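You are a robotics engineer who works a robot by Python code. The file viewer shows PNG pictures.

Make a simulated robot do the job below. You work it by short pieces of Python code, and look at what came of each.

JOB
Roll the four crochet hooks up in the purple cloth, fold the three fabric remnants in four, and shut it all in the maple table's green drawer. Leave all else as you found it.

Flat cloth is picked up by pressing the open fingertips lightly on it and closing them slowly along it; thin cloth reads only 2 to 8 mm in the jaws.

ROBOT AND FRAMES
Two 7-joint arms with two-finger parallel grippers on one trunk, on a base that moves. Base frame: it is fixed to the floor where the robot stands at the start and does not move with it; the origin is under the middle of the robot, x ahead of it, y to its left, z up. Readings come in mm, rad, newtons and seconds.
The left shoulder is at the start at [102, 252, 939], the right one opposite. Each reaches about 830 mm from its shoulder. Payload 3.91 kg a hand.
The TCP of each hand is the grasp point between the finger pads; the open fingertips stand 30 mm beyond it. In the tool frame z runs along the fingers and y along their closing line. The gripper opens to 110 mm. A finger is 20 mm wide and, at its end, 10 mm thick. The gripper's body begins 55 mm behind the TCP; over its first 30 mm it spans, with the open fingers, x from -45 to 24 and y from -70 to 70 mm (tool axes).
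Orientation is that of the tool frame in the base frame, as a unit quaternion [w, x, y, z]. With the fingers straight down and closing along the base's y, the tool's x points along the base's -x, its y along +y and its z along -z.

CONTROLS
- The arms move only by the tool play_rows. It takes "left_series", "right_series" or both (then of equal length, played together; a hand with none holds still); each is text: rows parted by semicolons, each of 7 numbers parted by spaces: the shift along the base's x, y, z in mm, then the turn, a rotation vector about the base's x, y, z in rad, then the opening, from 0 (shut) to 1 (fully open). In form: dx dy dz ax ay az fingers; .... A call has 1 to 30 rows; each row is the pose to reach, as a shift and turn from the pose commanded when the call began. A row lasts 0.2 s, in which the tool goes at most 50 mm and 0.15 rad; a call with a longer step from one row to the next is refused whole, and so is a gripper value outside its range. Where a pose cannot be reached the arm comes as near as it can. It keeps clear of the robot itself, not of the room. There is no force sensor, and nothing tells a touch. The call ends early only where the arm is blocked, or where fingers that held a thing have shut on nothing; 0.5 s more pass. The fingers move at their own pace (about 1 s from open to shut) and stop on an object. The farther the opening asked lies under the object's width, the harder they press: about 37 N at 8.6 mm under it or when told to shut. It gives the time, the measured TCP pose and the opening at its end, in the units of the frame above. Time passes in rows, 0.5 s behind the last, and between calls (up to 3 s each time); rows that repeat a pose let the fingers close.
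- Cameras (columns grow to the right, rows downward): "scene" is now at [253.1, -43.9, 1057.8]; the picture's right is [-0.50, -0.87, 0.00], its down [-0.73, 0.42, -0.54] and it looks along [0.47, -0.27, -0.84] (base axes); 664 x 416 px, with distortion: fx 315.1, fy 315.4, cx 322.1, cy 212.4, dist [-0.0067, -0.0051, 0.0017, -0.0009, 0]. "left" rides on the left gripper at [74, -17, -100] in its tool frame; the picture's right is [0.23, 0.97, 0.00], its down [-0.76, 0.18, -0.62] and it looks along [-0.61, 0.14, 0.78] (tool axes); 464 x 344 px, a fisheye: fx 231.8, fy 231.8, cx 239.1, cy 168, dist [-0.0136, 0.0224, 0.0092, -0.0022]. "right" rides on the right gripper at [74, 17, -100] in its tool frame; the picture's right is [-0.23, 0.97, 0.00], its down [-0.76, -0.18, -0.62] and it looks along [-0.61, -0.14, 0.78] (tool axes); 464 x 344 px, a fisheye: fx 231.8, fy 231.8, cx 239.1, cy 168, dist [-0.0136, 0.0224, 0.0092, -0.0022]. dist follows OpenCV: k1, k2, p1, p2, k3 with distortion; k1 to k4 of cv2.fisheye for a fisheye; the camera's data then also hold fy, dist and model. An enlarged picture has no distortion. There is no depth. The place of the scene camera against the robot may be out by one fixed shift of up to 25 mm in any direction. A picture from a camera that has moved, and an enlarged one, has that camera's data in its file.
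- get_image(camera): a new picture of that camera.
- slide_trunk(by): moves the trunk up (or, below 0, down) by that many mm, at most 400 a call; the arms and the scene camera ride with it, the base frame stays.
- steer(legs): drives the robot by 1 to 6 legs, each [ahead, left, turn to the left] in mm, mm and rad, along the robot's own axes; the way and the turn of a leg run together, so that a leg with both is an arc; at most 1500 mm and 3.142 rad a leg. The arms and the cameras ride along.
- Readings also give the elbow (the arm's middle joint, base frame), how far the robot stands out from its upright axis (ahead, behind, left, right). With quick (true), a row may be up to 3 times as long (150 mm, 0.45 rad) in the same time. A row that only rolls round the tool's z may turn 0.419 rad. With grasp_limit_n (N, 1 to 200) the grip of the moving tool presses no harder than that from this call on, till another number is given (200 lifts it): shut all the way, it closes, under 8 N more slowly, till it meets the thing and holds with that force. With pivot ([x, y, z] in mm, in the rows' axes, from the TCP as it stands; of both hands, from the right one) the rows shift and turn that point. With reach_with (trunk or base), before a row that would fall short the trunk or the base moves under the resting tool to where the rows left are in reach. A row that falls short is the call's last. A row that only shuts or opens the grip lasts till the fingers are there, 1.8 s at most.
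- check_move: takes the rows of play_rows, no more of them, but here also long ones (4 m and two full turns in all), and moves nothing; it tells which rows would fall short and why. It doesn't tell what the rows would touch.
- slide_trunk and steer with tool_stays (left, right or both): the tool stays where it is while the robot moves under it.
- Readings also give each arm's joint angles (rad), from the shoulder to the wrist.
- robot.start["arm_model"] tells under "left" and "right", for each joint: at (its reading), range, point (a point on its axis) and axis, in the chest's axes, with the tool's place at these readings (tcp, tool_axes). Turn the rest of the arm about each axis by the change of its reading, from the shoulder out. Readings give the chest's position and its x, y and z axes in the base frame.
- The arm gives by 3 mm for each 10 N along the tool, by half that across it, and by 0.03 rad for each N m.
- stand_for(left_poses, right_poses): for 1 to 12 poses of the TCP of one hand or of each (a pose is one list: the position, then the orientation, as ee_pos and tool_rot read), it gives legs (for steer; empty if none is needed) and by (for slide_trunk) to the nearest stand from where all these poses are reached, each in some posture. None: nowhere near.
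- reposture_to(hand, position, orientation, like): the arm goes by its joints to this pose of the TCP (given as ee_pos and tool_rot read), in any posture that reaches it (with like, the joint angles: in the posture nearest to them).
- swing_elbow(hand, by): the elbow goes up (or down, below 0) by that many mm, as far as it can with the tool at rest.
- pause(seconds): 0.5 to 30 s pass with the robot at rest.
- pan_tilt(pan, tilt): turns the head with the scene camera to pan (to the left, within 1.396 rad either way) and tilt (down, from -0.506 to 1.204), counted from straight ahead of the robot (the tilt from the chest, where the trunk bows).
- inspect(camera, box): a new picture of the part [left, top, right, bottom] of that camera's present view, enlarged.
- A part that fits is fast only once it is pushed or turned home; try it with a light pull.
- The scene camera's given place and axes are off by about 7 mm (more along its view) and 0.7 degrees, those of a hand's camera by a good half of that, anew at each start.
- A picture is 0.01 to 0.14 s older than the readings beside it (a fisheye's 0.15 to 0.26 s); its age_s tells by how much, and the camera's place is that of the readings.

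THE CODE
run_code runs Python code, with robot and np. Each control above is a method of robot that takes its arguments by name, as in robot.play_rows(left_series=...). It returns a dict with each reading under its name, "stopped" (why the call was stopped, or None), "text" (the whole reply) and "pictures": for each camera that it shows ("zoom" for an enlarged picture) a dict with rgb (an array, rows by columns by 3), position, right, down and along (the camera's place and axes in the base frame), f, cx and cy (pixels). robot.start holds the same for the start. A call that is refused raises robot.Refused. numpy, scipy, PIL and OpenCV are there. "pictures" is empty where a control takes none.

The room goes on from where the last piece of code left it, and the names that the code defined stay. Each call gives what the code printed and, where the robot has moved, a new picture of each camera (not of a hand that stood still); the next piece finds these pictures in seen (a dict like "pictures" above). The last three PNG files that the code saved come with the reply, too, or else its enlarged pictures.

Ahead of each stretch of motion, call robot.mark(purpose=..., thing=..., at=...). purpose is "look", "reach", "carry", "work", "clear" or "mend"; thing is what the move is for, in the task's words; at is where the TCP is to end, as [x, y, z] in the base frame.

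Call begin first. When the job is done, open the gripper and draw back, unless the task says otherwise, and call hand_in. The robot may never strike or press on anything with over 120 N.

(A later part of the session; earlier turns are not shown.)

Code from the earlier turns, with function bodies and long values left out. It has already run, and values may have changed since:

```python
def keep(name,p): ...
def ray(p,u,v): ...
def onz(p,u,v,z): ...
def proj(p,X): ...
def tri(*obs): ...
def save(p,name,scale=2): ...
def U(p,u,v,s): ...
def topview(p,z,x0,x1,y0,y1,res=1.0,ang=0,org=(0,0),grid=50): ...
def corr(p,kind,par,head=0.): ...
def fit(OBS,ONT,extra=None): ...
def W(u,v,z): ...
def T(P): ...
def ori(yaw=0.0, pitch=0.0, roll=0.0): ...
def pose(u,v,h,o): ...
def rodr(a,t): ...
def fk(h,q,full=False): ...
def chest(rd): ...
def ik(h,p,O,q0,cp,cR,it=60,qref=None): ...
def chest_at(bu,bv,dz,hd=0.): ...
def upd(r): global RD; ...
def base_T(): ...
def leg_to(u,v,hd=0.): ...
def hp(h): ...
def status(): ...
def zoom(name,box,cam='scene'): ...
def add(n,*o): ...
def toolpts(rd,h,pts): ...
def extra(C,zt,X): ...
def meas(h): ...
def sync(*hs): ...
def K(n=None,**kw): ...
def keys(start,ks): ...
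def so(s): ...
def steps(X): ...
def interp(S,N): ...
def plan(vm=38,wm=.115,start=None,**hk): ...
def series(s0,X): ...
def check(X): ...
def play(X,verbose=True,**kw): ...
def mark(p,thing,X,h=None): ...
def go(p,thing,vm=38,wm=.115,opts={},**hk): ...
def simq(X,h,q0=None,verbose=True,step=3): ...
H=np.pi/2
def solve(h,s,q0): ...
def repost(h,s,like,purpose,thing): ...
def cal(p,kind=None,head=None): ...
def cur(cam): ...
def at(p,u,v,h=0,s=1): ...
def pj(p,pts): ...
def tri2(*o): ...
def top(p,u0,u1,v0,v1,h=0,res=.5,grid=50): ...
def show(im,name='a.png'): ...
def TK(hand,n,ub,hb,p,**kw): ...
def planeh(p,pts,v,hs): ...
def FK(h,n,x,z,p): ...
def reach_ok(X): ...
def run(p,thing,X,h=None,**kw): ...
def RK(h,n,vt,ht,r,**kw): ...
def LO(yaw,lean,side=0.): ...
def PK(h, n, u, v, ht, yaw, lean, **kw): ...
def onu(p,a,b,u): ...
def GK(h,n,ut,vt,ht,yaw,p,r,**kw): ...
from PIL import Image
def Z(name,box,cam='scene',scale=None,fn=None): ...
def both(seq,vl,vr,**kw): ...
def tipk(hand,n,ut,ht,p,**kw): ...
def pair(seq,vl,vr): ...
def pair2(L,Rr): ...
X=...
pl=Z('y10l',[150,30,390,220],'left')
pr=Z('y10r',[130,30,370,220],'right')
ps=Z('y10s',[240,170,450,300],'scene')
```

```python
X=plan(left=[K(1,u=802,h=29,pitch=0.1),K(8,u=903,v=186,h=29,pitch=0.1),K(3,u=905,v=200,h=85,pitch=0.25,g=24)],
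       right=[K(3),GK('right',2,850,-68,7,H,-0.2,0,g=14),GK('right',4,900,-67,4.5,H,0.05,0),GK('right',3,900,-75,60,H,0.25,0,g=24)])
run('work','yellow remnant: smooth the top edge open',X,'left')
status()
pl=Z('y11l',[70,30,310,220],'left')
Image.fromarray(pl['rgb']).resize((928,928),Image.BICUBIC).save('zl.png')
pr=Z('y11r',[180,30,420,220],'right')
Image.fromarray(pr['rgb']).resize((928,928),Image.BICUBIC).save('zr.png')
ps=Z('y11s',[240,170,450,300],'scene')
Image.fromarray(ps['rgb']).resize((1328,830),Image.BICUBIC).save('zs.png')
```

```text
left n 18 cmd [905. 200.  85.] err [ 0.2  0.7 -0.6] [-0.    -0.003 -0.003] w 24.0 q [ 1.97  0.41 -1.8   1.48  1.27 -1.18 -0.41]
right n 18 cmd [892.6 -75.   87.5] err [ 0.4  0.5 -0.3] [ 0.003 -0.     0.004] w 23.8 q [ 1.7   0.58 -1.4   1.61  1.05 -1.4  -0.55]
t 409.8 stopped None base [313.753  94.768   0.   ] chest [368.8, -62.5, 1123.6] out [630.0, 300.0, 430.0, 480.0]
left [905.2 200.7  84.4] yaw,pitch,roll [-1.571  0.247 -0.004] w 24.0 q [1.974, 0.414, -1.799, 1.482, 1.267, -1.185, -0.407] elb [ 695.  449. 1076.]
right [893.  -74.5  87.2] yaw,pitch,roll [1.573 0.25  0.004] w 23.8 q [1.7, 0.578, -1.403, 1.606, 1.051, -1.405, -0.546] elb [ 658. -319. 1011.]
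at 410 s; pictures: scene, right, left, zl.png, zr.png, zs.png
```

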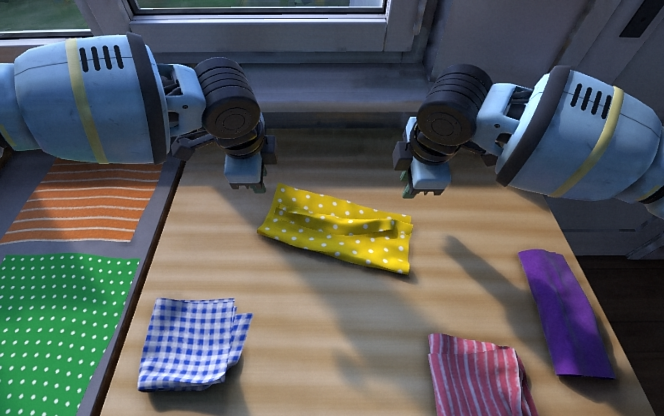

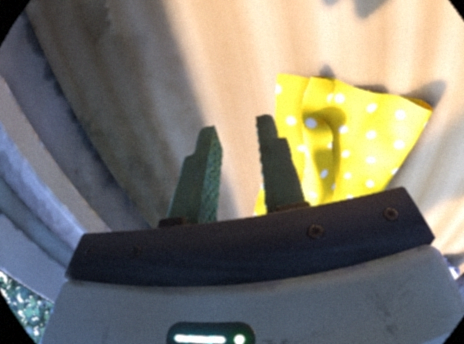

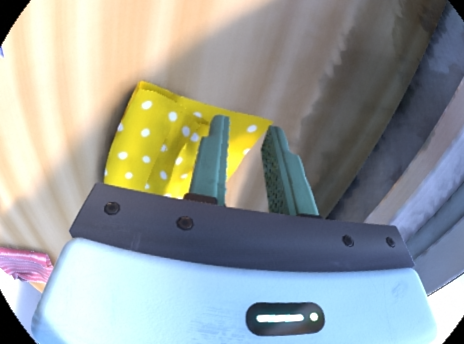

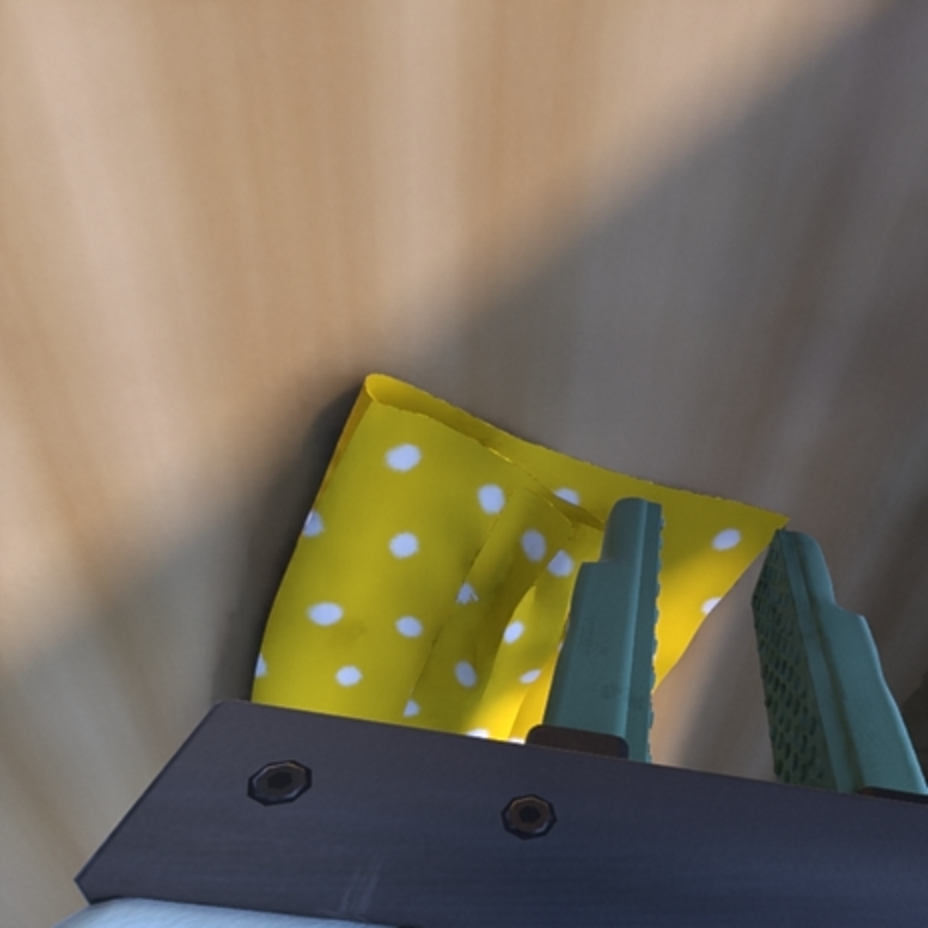

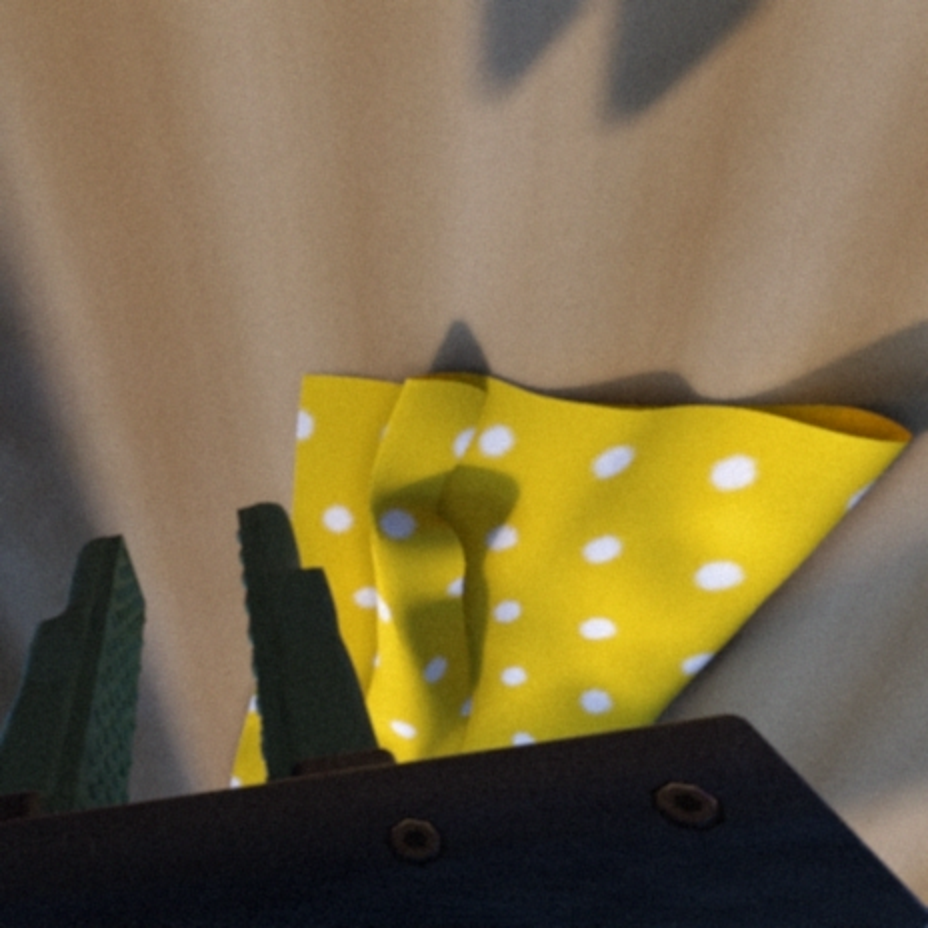

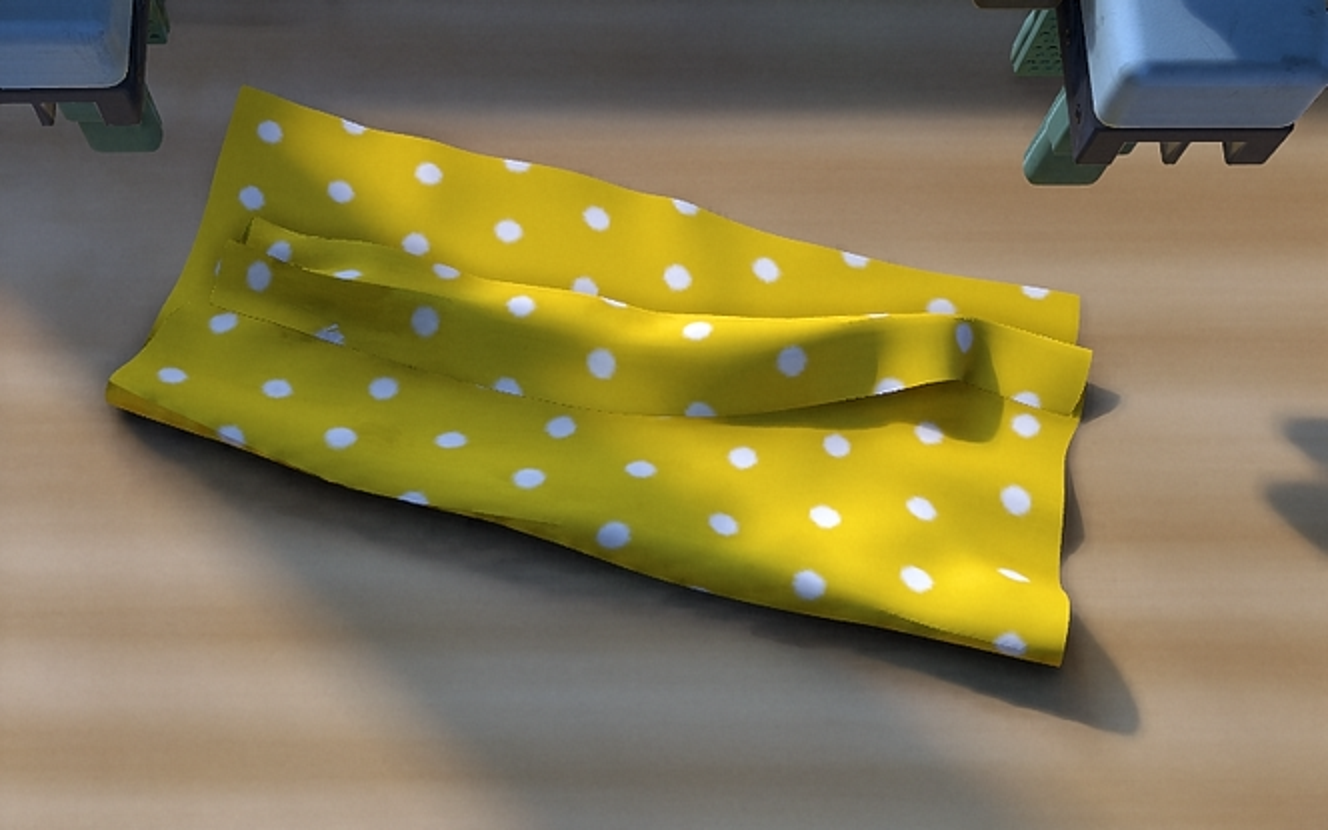

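```python
FL=at(pl,789/2,519/2,-2); FLe=at(pl,660/2,690/2,-2); FLs=at(pl,600/2,469/2,-2)
FR=at(pr,302/2,376/2,0); FRe=at(pr,250/2,705/2,0); FRs=at(pr,400/2,381/2,0)
print(FL,FLe,FLs,FR,FRe,FRs, at(ps,243/2,86/2,0),at(ps,1080/2,295/2,0))
print('hem fold R',at(pr,405/2,378/2,4),'L',at(pl,603/2,524/2,0))
def corner_grip(C,E,S,a=13,b=15):
    C,E,S=[np.array(x[:2]) for x in (C,E,S)]
    e=(E-C)/np.linalg.norm(E-C); n=np.array([-e[1],e[0]]); n*=np.sign(n@(S-C))
    P=C+a*e+b*n
    return P,np.arctan2(e[1],e[0])
PL,yl=corner_grip(FL,FLe,FLs); PR,yr=corner_grip(FR,FRe,FRs); print(PL,yl,PR,yr,np.linalg.norm(PL-PR))
X=plan(left=[K(5,u=PL[0],v=PL[1],h=45,yaw=yl,pitch=0,g=25),K(2,h=23.5)],right=[K(5,u=PR[0],v=PR[1],h=48,yaw=yr,pitch=0,g=25),K(2,h=26)])
print(reach_ok(X))
```

```text
[964.6 181.5  -2. ] [936.1 103.5  -2. ] [899.9 191.8  -2. ] [879.2 -91.3  -0. ] [915.   29.4  -0. ] [855.2 -86.1  -0. ] [961.1 172.5  -0. ] [876.  -89.7  -0. ]
hem fold R [854.  -87.9   4. ] L [903.  175.1  -0. ]
[946.05  174.437] -1.9211105390302987 [868.516 -74.571] 1.282458816174621 260.80033188273205
True
at 410 s; pictures: scene
```

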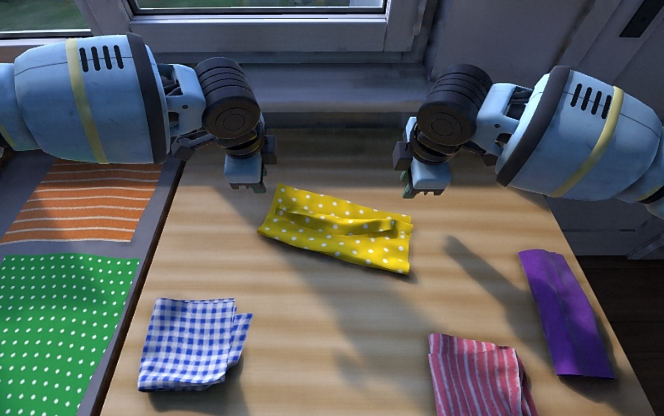

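```python
PR,yr=corner_grip(FR,FRe,FRs,14,13); PL,yl=corner_grip(FL,FLe,FLs,14,16)
X=plan(left=[K(5,u=PL[0],v=PL[1],h=42,yaw=yl,pitch=0,g=26),K(2,h=23.3),K(1),K(4,g=7),K(1,g=0),K(3,du=-8,h=66)],
       right=[K(5,u=PR[0],v=PR[1],h=45,yaw=yr,pitch=0,g=21),K(2,h=26),K(1),K(4,g=7),K(1,g=0),K(3,du=-2,dv=3,h=68)])
run('mend','yellow remnant: take the two far corners',X,'left',grasp_limit_n=14)
status()
```

```text
left n 16 cmd [936.8 173.8  66. ] err [-0.1 -0.1  0.3] [-0.004  0.004 -0.001] w 0.0 q [ 1.91  0.17 -1.74  0.96  1.55 -1.31 -1.12]
right n 16 cmd [868.7 -71.2  68. ] err [-0.1 -0.5 -0.3] [-0.003  0.001  0.004] w 0.0 q [ 1.66  0.52 -1.36  1.48  1.22 -1.54 -0.35]
t 419.7 stopped None base [313.713  94.86    0.   ] chest [368.6, -62.6, 1124.5] out [680.0, 300.0, 350.0, 460.0]
left [936.7 173.7  66.3] yaw,pitch,roll [-1.925  0.004 -0.001] w 0.0 q [1.908, 0.166, -1.744, 0.955, 1.55, -1.312, -1.121] elb [ 708.  367. 1056.]
right [868.6 -71.6  67.7] yaw,pitch,roll [1.279 0.001 0.004] w 0.0 q [1.662, 0.515, -1.36, 1.475, 1.22, -1.536, -0.349] elb [ 663. -301. 1000.]
at 420 s; pictures: scene, right, left
```

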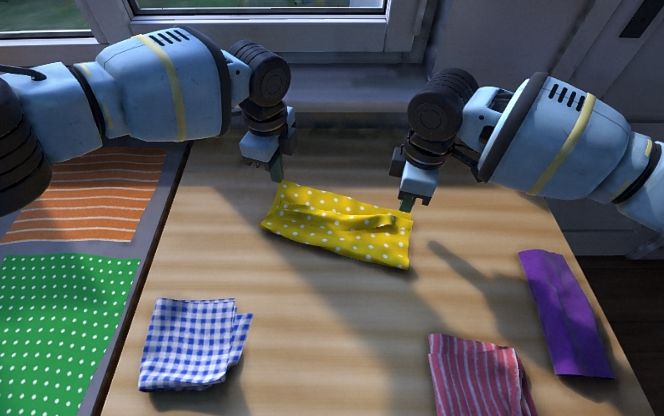

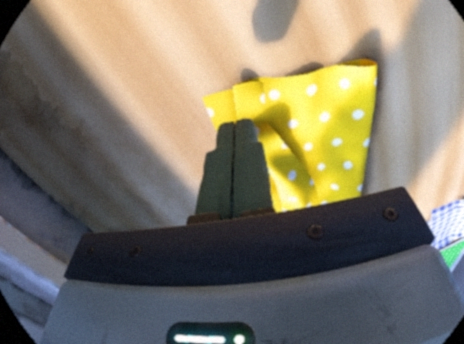

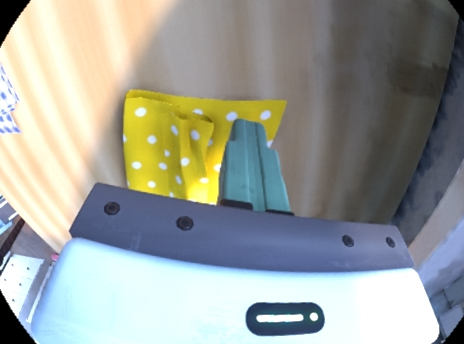

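```python
pl=Z('y12l',[160,60,320,220],'left'); pr=Z('y12r',[170,50,330,210],'right')
Image.fromarray(pl['rgb']).resize((928,928),Image.BICUBIC).save('zl.png')
Image.fromarray(pr['rgb']).resize((928,928),Image.BICUBIC).save('zr.png')
ps=Z('y12s',[240,170,450,300],'scene')
Image.fromarray(ps['rgb']).resize((1328,830),Image.BICUBIC).save('zs.png')
```

```text
at 420 s; pictures: zl.png, zr.png, zs.png
```

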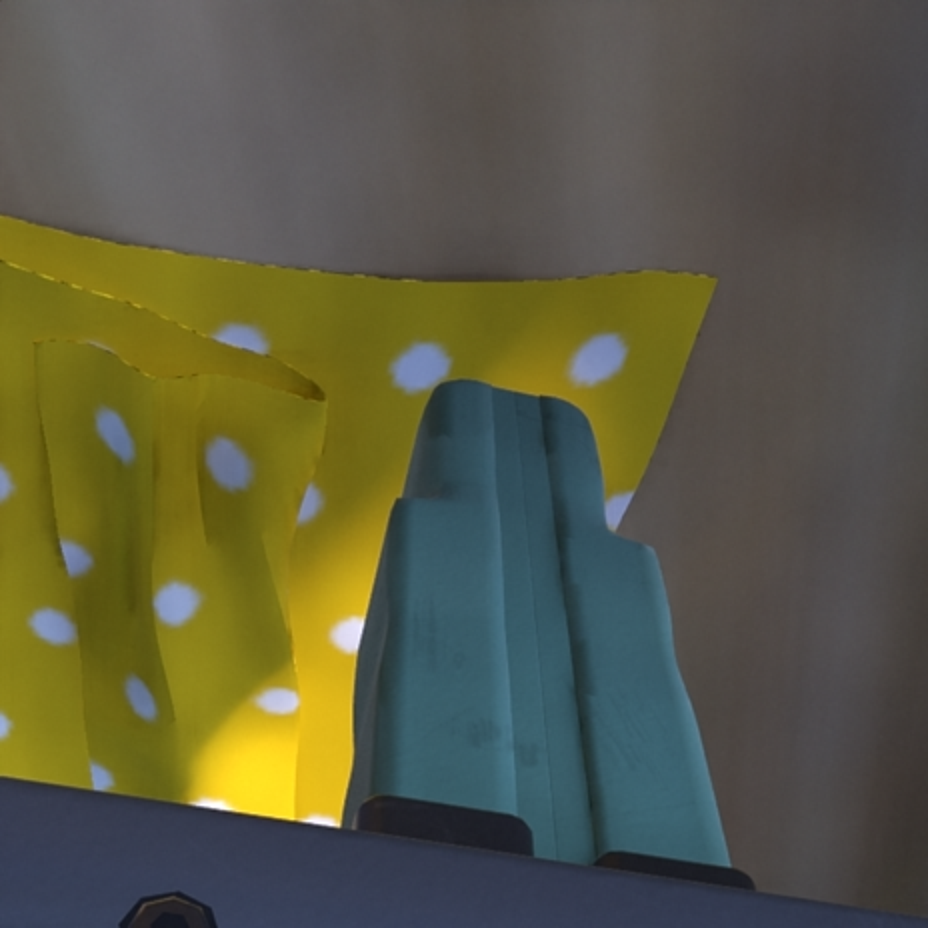

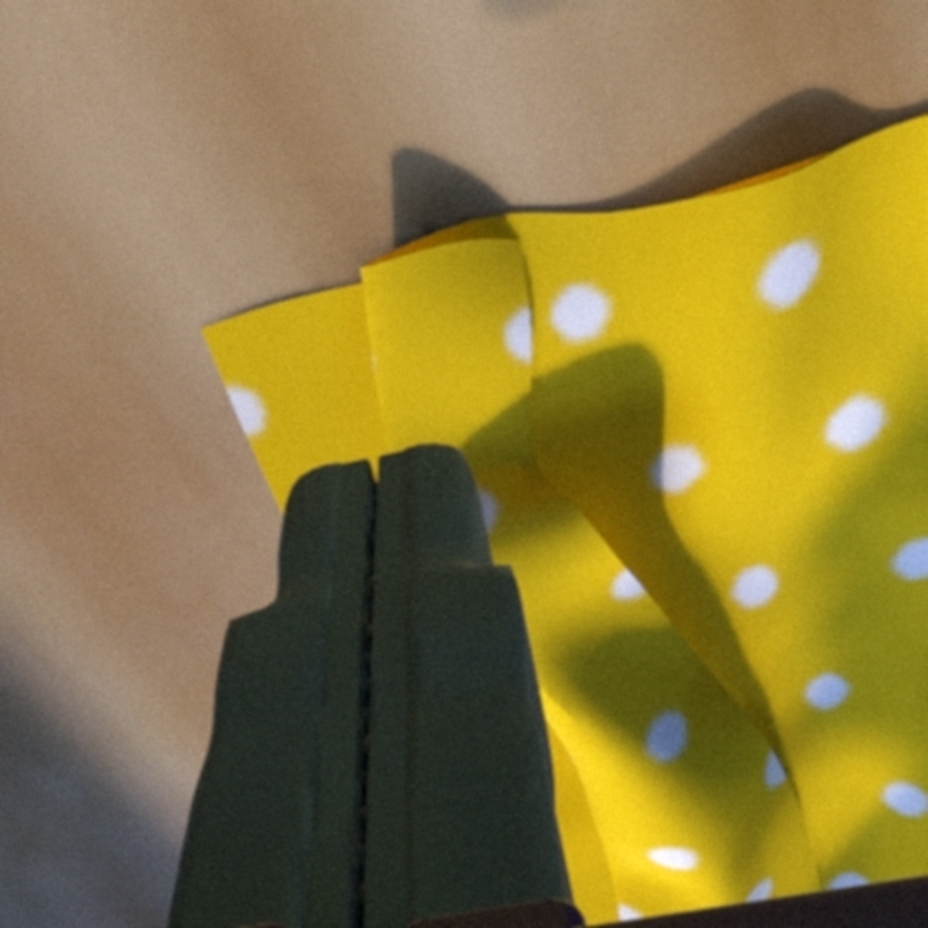

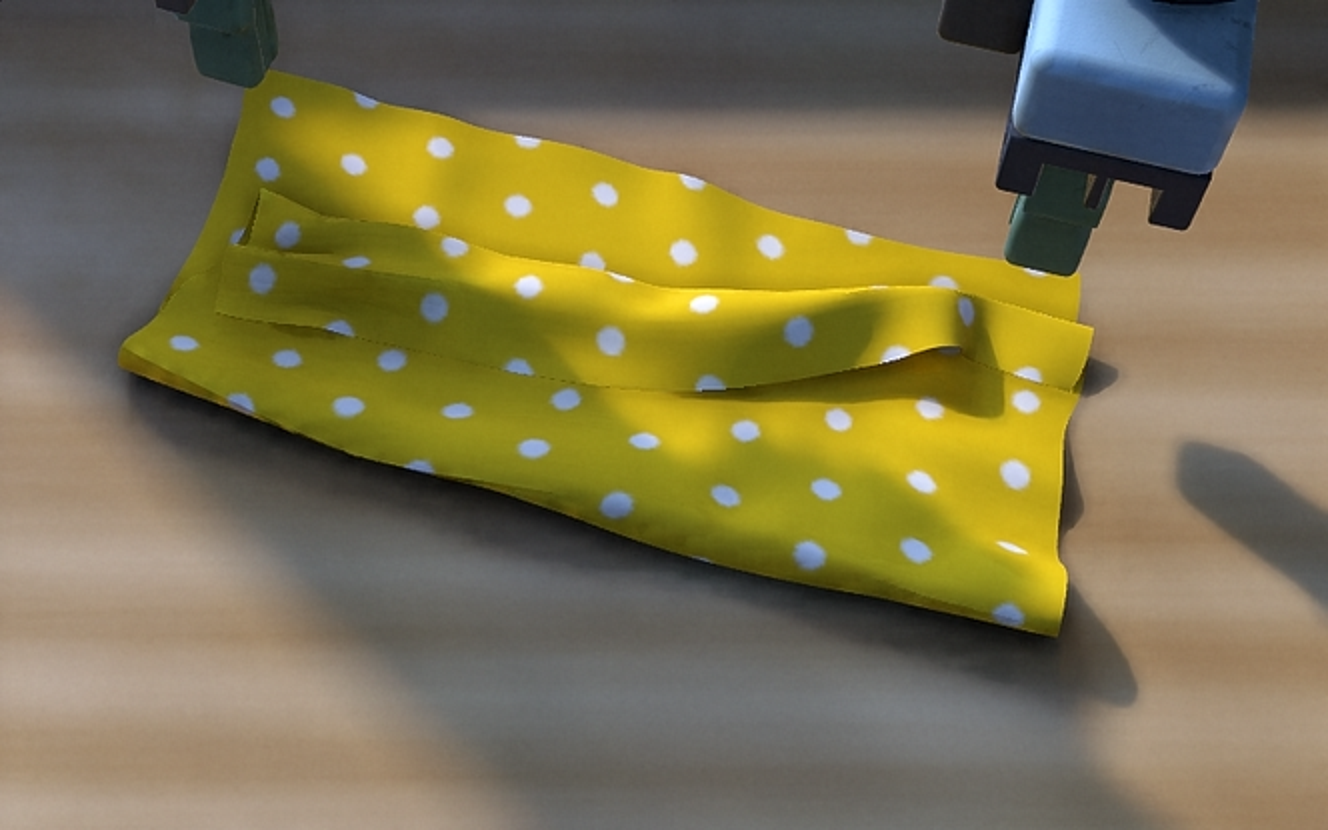

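```python
FL=at(pl,718/2,278/2,-2); FLe=at(pl,630/2,512/2,-2); FLs=at(pl,400/2,277/2,-2)
FR=at(pr,203/2,329/2,0); FRe=at(pr,280/2,510/2,0); FRs=at(pr,360/2,283/2,0)
print(FL,FLe,FLs,FR,FRe,FRs,'hem',at(pr,361/2,267/2,4),at(pr,384/2,450/2,4))
PL,yl=corner_grip(FL,FLe,FLs,24,10); PR,yr=corner_grip(FR,FRe,FRs,24,9)
yl+=H; yr-=H
print(PL,yl,PR,yr,np.linalg.norm(PL-PR))
for p_ in (0,0.08,0.15):
    X=plan(left=[GK('left',8,PL[0],PL[1],20,yl,p_,0,g=28),GK('left',2,PL[0],PL[1],-3,yl,p_,0)],right=[K(8,u=PR[0],v=PR[1],h=48,yaw=yr,pitch=0,g=28),K(2,h=26)])
    print(p_,reach_ok(X))
```

```text
[974.4 177.4  -2. ] [960.1 138.5  -2. ] [928.3 183.5  -2. ] [886.3 -93.4  -0. ] [893.1 -63.8  -0. ] [863.8 -87.7  -0. ] hem [861.8 -90.6   4. ] [872.8 -66.1   4. ]
[956.733 158.324] -0.35227542131384393 [882.902 -67.994] -0.2258116815433575 238.05686638958514
0 True
0.08 True
0.15 True
at 420 s; pictures: scene
```

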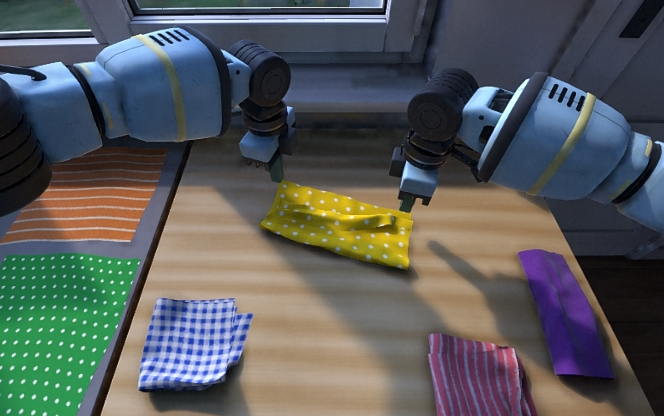

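```python
PR,_=corner_grip(FR,FRe,FRs,23,6.5); PL,_=corner_grip(FL,FLe,FLs,24,11)
X=plan(left=[K(8,u=PL[0],v=PL[1],h=42,yaw=yl,pitch=0,g=28),K(2,h=22.5),K(1)],right=[K(8,u=PR[0],v=PR[1],h=50,yaw=yr,pitch=0,g=28),K(2,h=25.5),K(1)])
run('mend','yellow remnant: take the two far corners',X,'left',grasp_limit_n=14)
status()
```

```text
left n 23 cmd [955.8 158.7  22.5] err [-0.  -0.5  2.9] [-0.002  0.002  0.005] w 28.0 q [ 1.82 -0.02 -1.74  0.59  1.56 -1.28  0.28]
right n 23 cmd [885.1 -69.5  25.5] err [0.8 0.6 3.3] [-0.001  0.    -0.002] w 26.0 q [ 1.54  0.42 -1.22  1.32  1.08 -1.55  1.04]
t 425.1 stopped None base [313.753  94.768   0.   ] chest [367.9, -62.2, 1123.0] out [700.0, 300.0, 310.0, 440.0]
left [955.8 158.2  25.4] yaw,pitch,roll [-0.354  0.002  0.004] w 28.0 q [1.824, -0.017, -1.74, 0.592, 1.564, -1.276, 0.276] elb [ 701.  306. 1027.]
right [885.9 -69.   28.8] yaw,pitch,roll [-0.227  0.    -0.002] w 26.0 q [1.538, 0.424, -1.223, 1.319, 1.077, -1.55, 1.042] elb [ 658. -273.  962.]
at 425 s; pictures: scene, right, left
```

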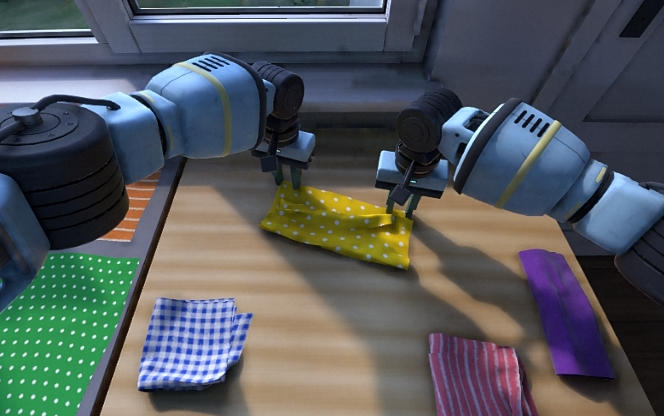

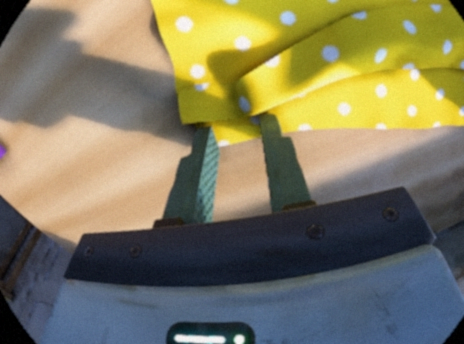

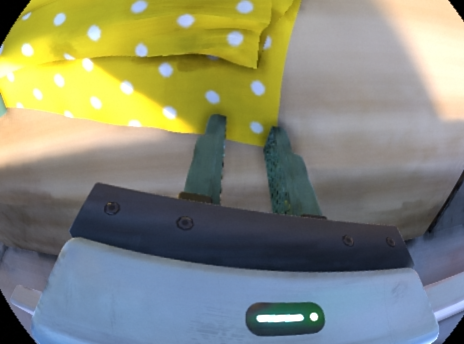

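```python
eL=np.array([np.cos(yl-H),np.sin(yl-H)]); eR=np.array([np.cos(yr+H),np.sin(yr+H)])
a=PL+9*eL; b=PR+9*eR; a2=PL+13*eL; b2=PR+13*eR
X=plan(left=[K(5,u=a[0],v=a[1],g=8),K(1,u=a2[0],v=a2[1],g=0),K(1),K(3,du=-10,h=62)],right=[K(5,u=b[0],v=b[1],g=8),K(1,u=b2[0],v=b2[1],g=0),K(1),K(3,du=-4,h=65)])
run('mend','yellow remnant: take the two far corners',X,'left',grasp_limit_n=14)
status()
ps=Z('y13s',[240,150,450,280],'scene')
Image.fromarray(ps['rgb']).resize((1328,830),Image.BICUBIC).save('zs.png')
```

```text
left n 10 cmd [941.3 146.5  62. ] err [0.1 0.4 0.3] [0.    0.002 0.001] w 1.6 q [ 1.89  0.07 -1.72  0.84  1.54 -1.33  0.43]
right n 10 cmd [884.  -56.9  65. ] err [ 0.5  0.5 -0.5] [-0.001 -0.    -0.   ] w 1.6 q [ 1.59  0.42 -1.22  1.38  1.12 -1.61  1.1 ]
t 428.0 stopped None base [313.844  94.808   0.   ] chest [368.9, -62.5, 1123.1] out [680.0, 300.0, 320.0, 440.0]
left [941.4 146.9  62.3] yaw,pitch,roll [-0.352  0.002  0.   ] w 1.6 q [1.89, 0.072, -1.721, 0.84, 1.541, -1.33, 0.433] elb [ 708.  335. 1048.]
right [884.5 -56.4  64.5] yaw,pitch,roll [-0.227 -0.    -0.   ] w 1.6 q [1.59, 0.422, -1.22, 1.379, 1.115, -1.614, 1.096] elb [ 665. -274.  976.]
at 428 s; pictures: scene, right, left, zs.png
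```

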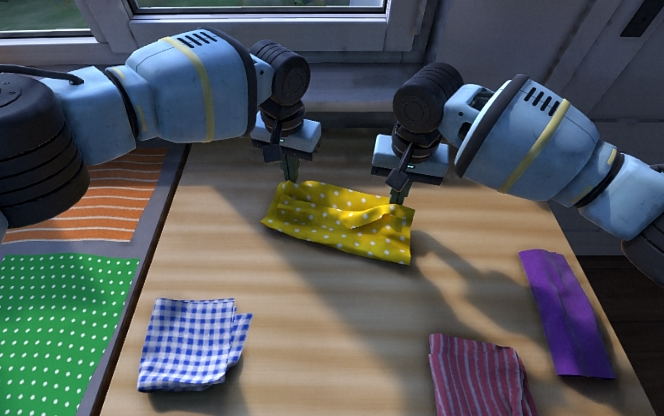

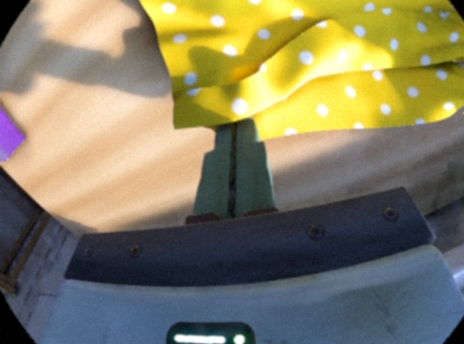

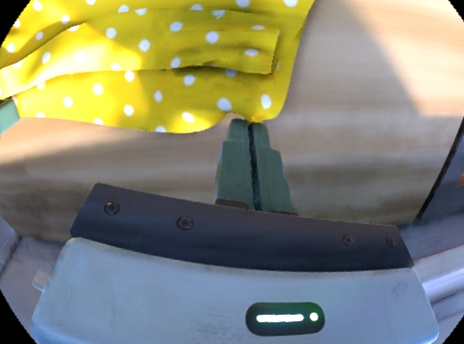

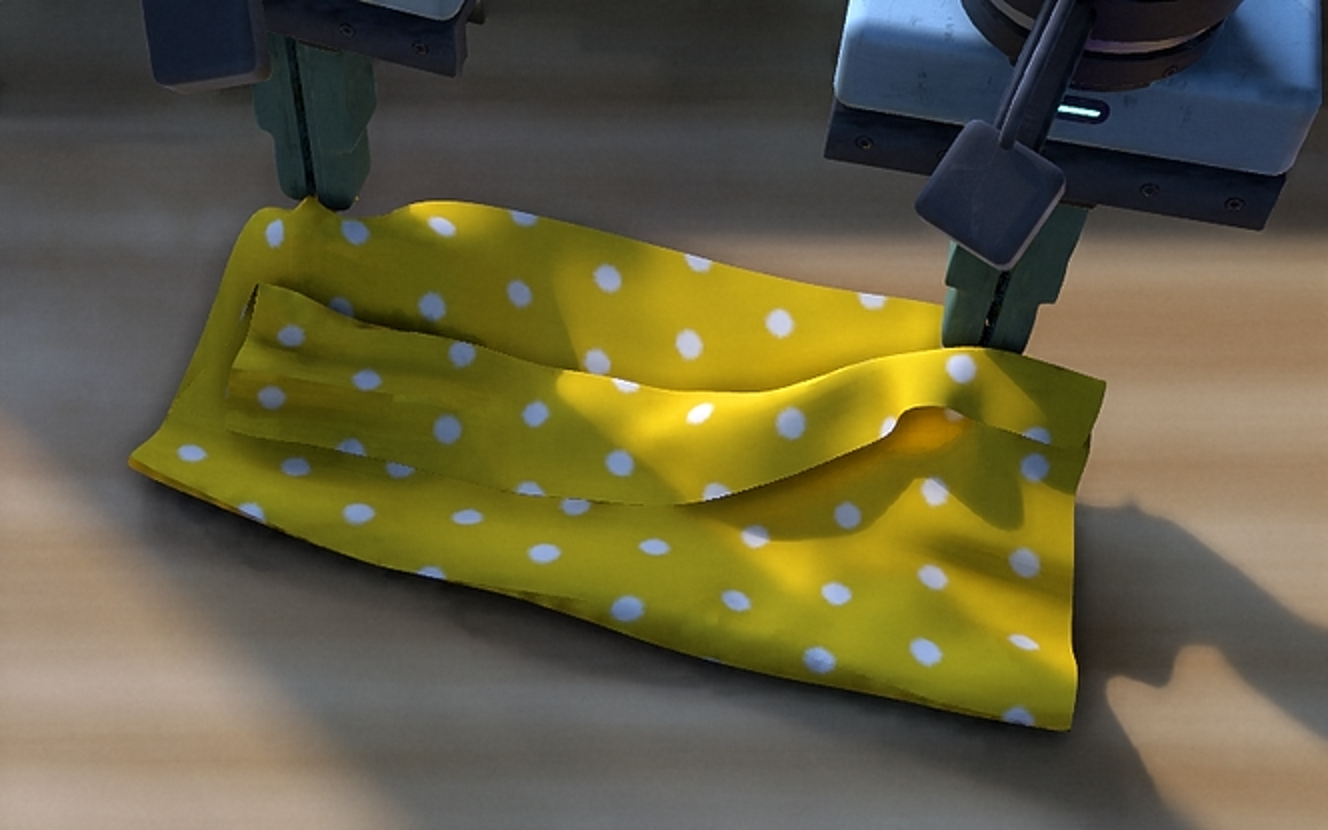

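```python
X=plan(right=[K(6,u=885,v=-50,h=200,yaw=-0.1,pitch=0.3),K(6,u=925,v=-47,h=335,yaw=0,pitch=0.6)],
       left=[K(6,u=905,v=158,h=198,yaw=-0.15,pitch=0.3),K(6,u=925,v=163,h=332,yaw=0,pitch=0.6)])
run('mend','yellow remnant: hang it open',X,'right')
status()
ps=Z('y14s',[180,0,480,260],'scene')
Image.fromarray(ps['rgb']).resize((1328,830),Image.BICUBIC).save('zs.png')
```

```text
right n 12 cmd [925. -47. 335.] err [-0.2  0.6 -0.4] [ 0.     0.002 -0.002] w 1.6 q [ 1.96  0.5  -1.12  1.72  0.97 -1.7   1.04]
left n 12 cmd [925. 163. 332.] err [ 0.3 -0.1  0.5] [-0.002 -0.006  0.003] w 1.6 q [ 2.36  0.39 -1.66  1.63  1.27 -1.38  1.27]
t 431.3 stopped None base [313.713  94.86    0.   ] chest [368.9, -62.5, 1123.7] out [640.0, 300.0, 420.0, 460.0]
left [925.3 162.9 332.5] yaw,pitch,roll [-0.002  0.594  0.002] w 1.6 q [2.361, 0.393, -1.663, 1.628, 1.272, -1.384, 1.272] elb [ 687.  440. 1203.]
right [924.8 -46.4 334.6] yaw,pitch,roll [ 0.     0.602 -0.002] w 1.6 q [1.96, 0.499, -1.122, 1.724, 0.969, -1.705, 1.04] elb [ 686. -298. 1093.]
at 432 s; pictures: scene, right, left, zs.png
```

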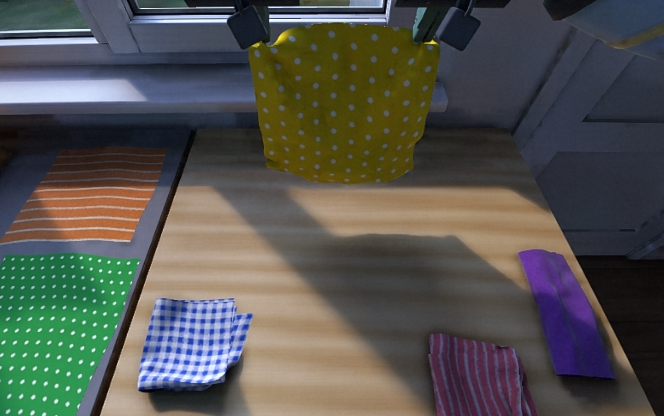

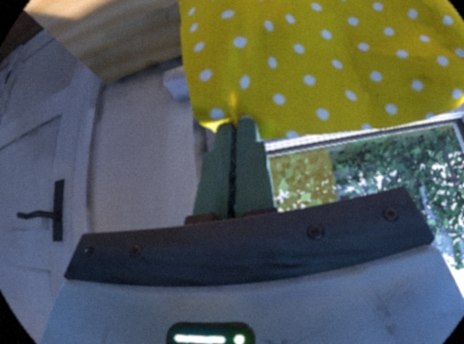

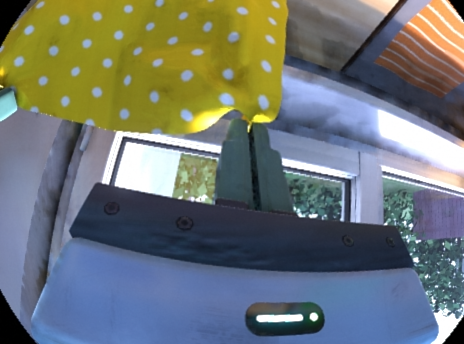

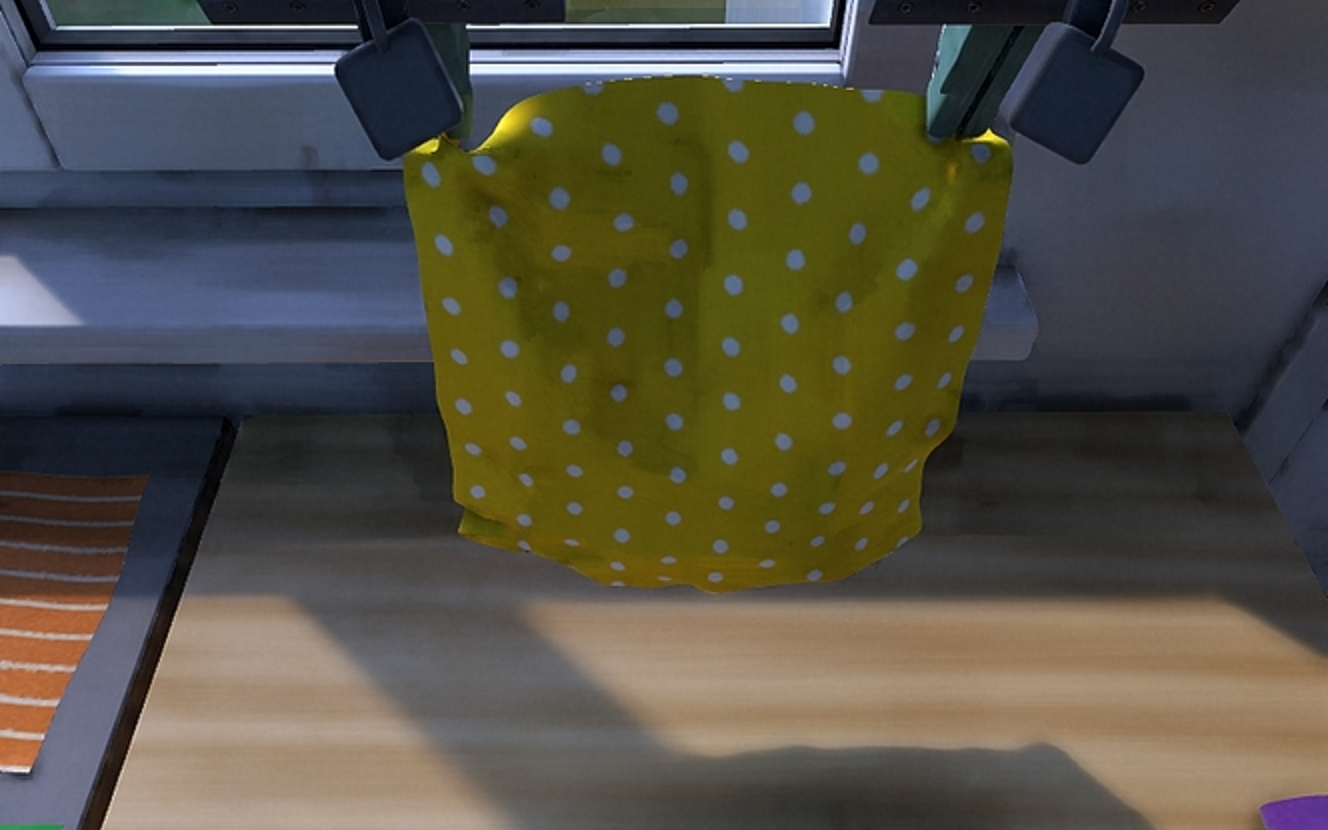

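```python
def pair3(L,Rr,yl=0,yr=0):
    f=lambda hand,s,yaw: GK(hand,s[0],s[1],s[2],s[3],yaw,s[4],0,**(s[5] if len(s)>5 else {}))
    return dict(left=[f('left',s,yl) for s in L],right=[f('right',s,yr) for s in Rr])
seq=[(3,925,262,0.55),(4,850,205,0.42),(4,770,152,0.25),(3,706,112,0.05)]
X=plan(**pair3([(n,u,165,h,p) for n,u,h,p in seq],[(n,u,-45,h,p) for n,u,h,p in seq]))
run('work','yellow remnant: lay its lower half flat',X,'right')
status()
ps=Z('y15s',[190,140,470,370],'scene')
Image.fromarray(ps['rgb']).resize((1328,830),Image.BICUBIC).save('zs.png')
```

```text
left n 14 cmd [704.5 165.  137.7] err [ 0.2 -0.3 -0.3] [-0.003 -0.004 -0.005] w 1.6 q [ 2.07  0.48 -1.78  2.12  1.41 -1.39  1.65]
right n 14 cmd [704.5 -45.  140.4] err [-0.2  0.2 -0.3] [-0.001 -0.002  0.004] w 1.6 q [ 1.61  0.66 -1.28  2.21  1.22 -1.77  1.46]
t 436.2 stopped None base [313.844  94.808   0.   ] chest [368.6, -62.4, 1124.3] out [450.0, 300.0, 450.0, 500.0]
left [704.7 164.7 137.4] yaw,pitch,roll [-0.003  0.046 -0.005] w 1.6 q [2.068, 0.478, -1.782, 2.117, 1.408, -1.391, 1.653] elb [ 689.  468. 1108.]
right [704.3 -44.8 140.1] yaw,pitch,roll [-0.001  0.048  0.004] w 1.6 q [1.606, 0.656, -1.278, 2.213, 1.223, -1.773, 1.463] elb [ 636. -343.  996.]
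at 436 s; pictures: scene, right, left, zs.png
```

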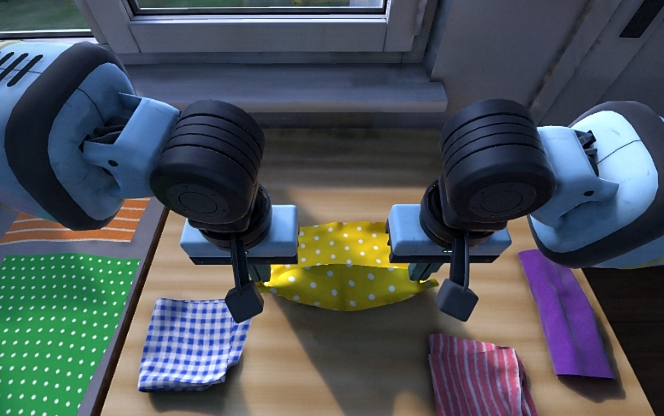

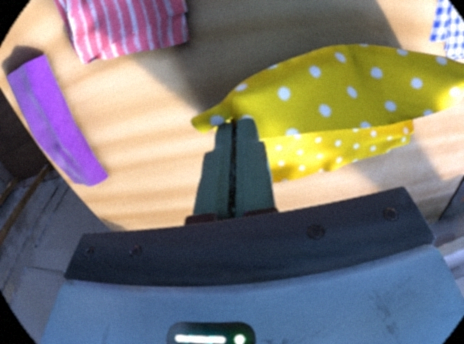

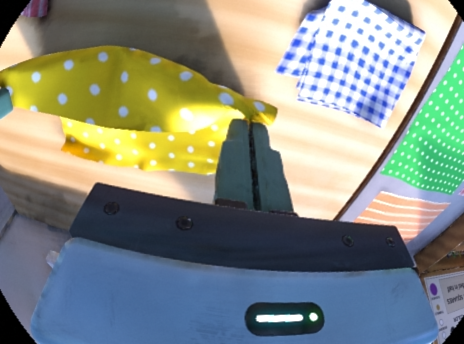

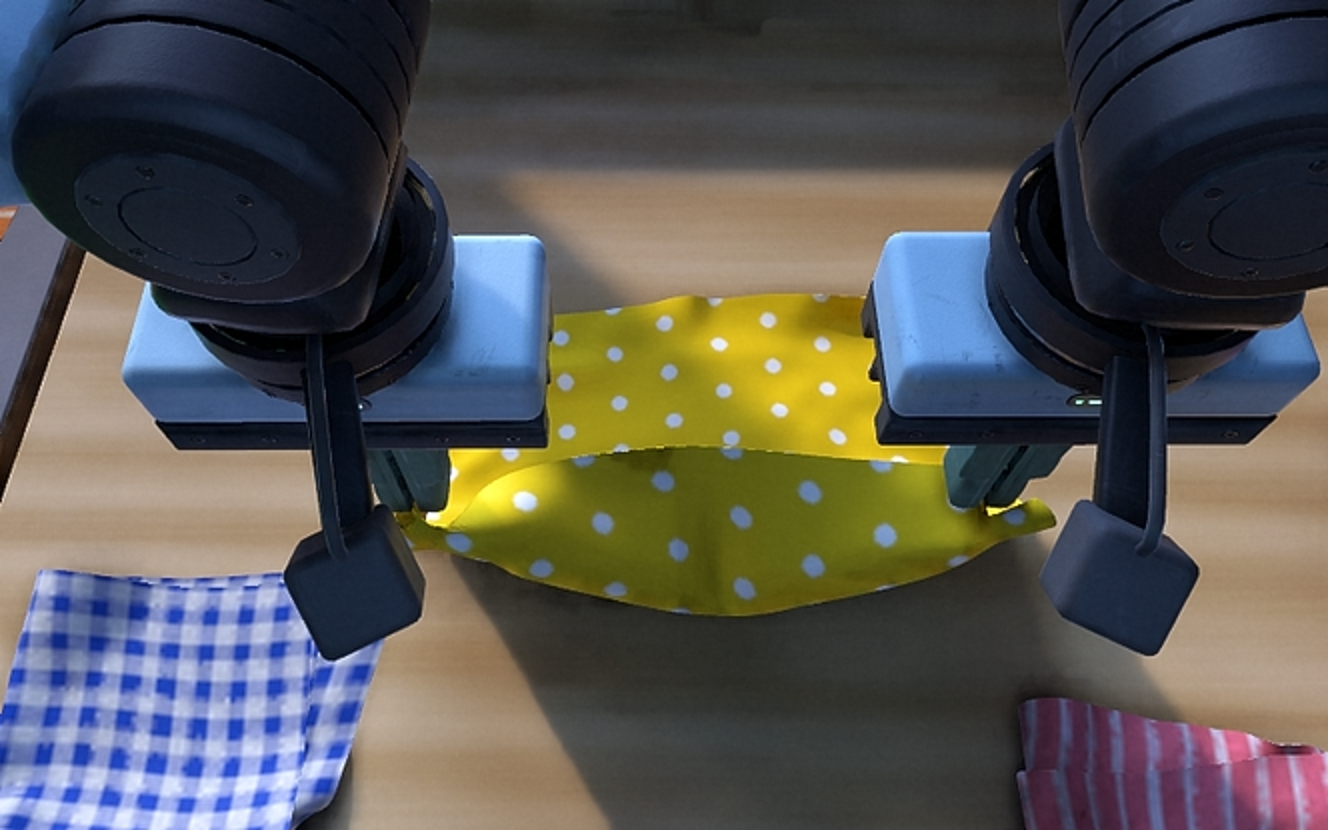

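```python
pl=Z('y16l',[45,90,165,190],'left'); pr=Z('y16r',[320,95,435,185],'right')
Image.fromarray(pl['rgb']).resize((928,928),Image.BICUBIC).save('zl.png')
Image.fromarray(pr['rgb']).resize((928,928),Image.BICUBIC).save('zr.png')
a=top(cur('left'),720,920,-130,230,-1,0.4,25); b=top(cur('right'),720,920,-130,230,0,0.4,25)
show(np.vstack([np.array(a),np.array(b)]))
```

```text
at 436 s; pictures: zl.png, zr.png, a.png
```

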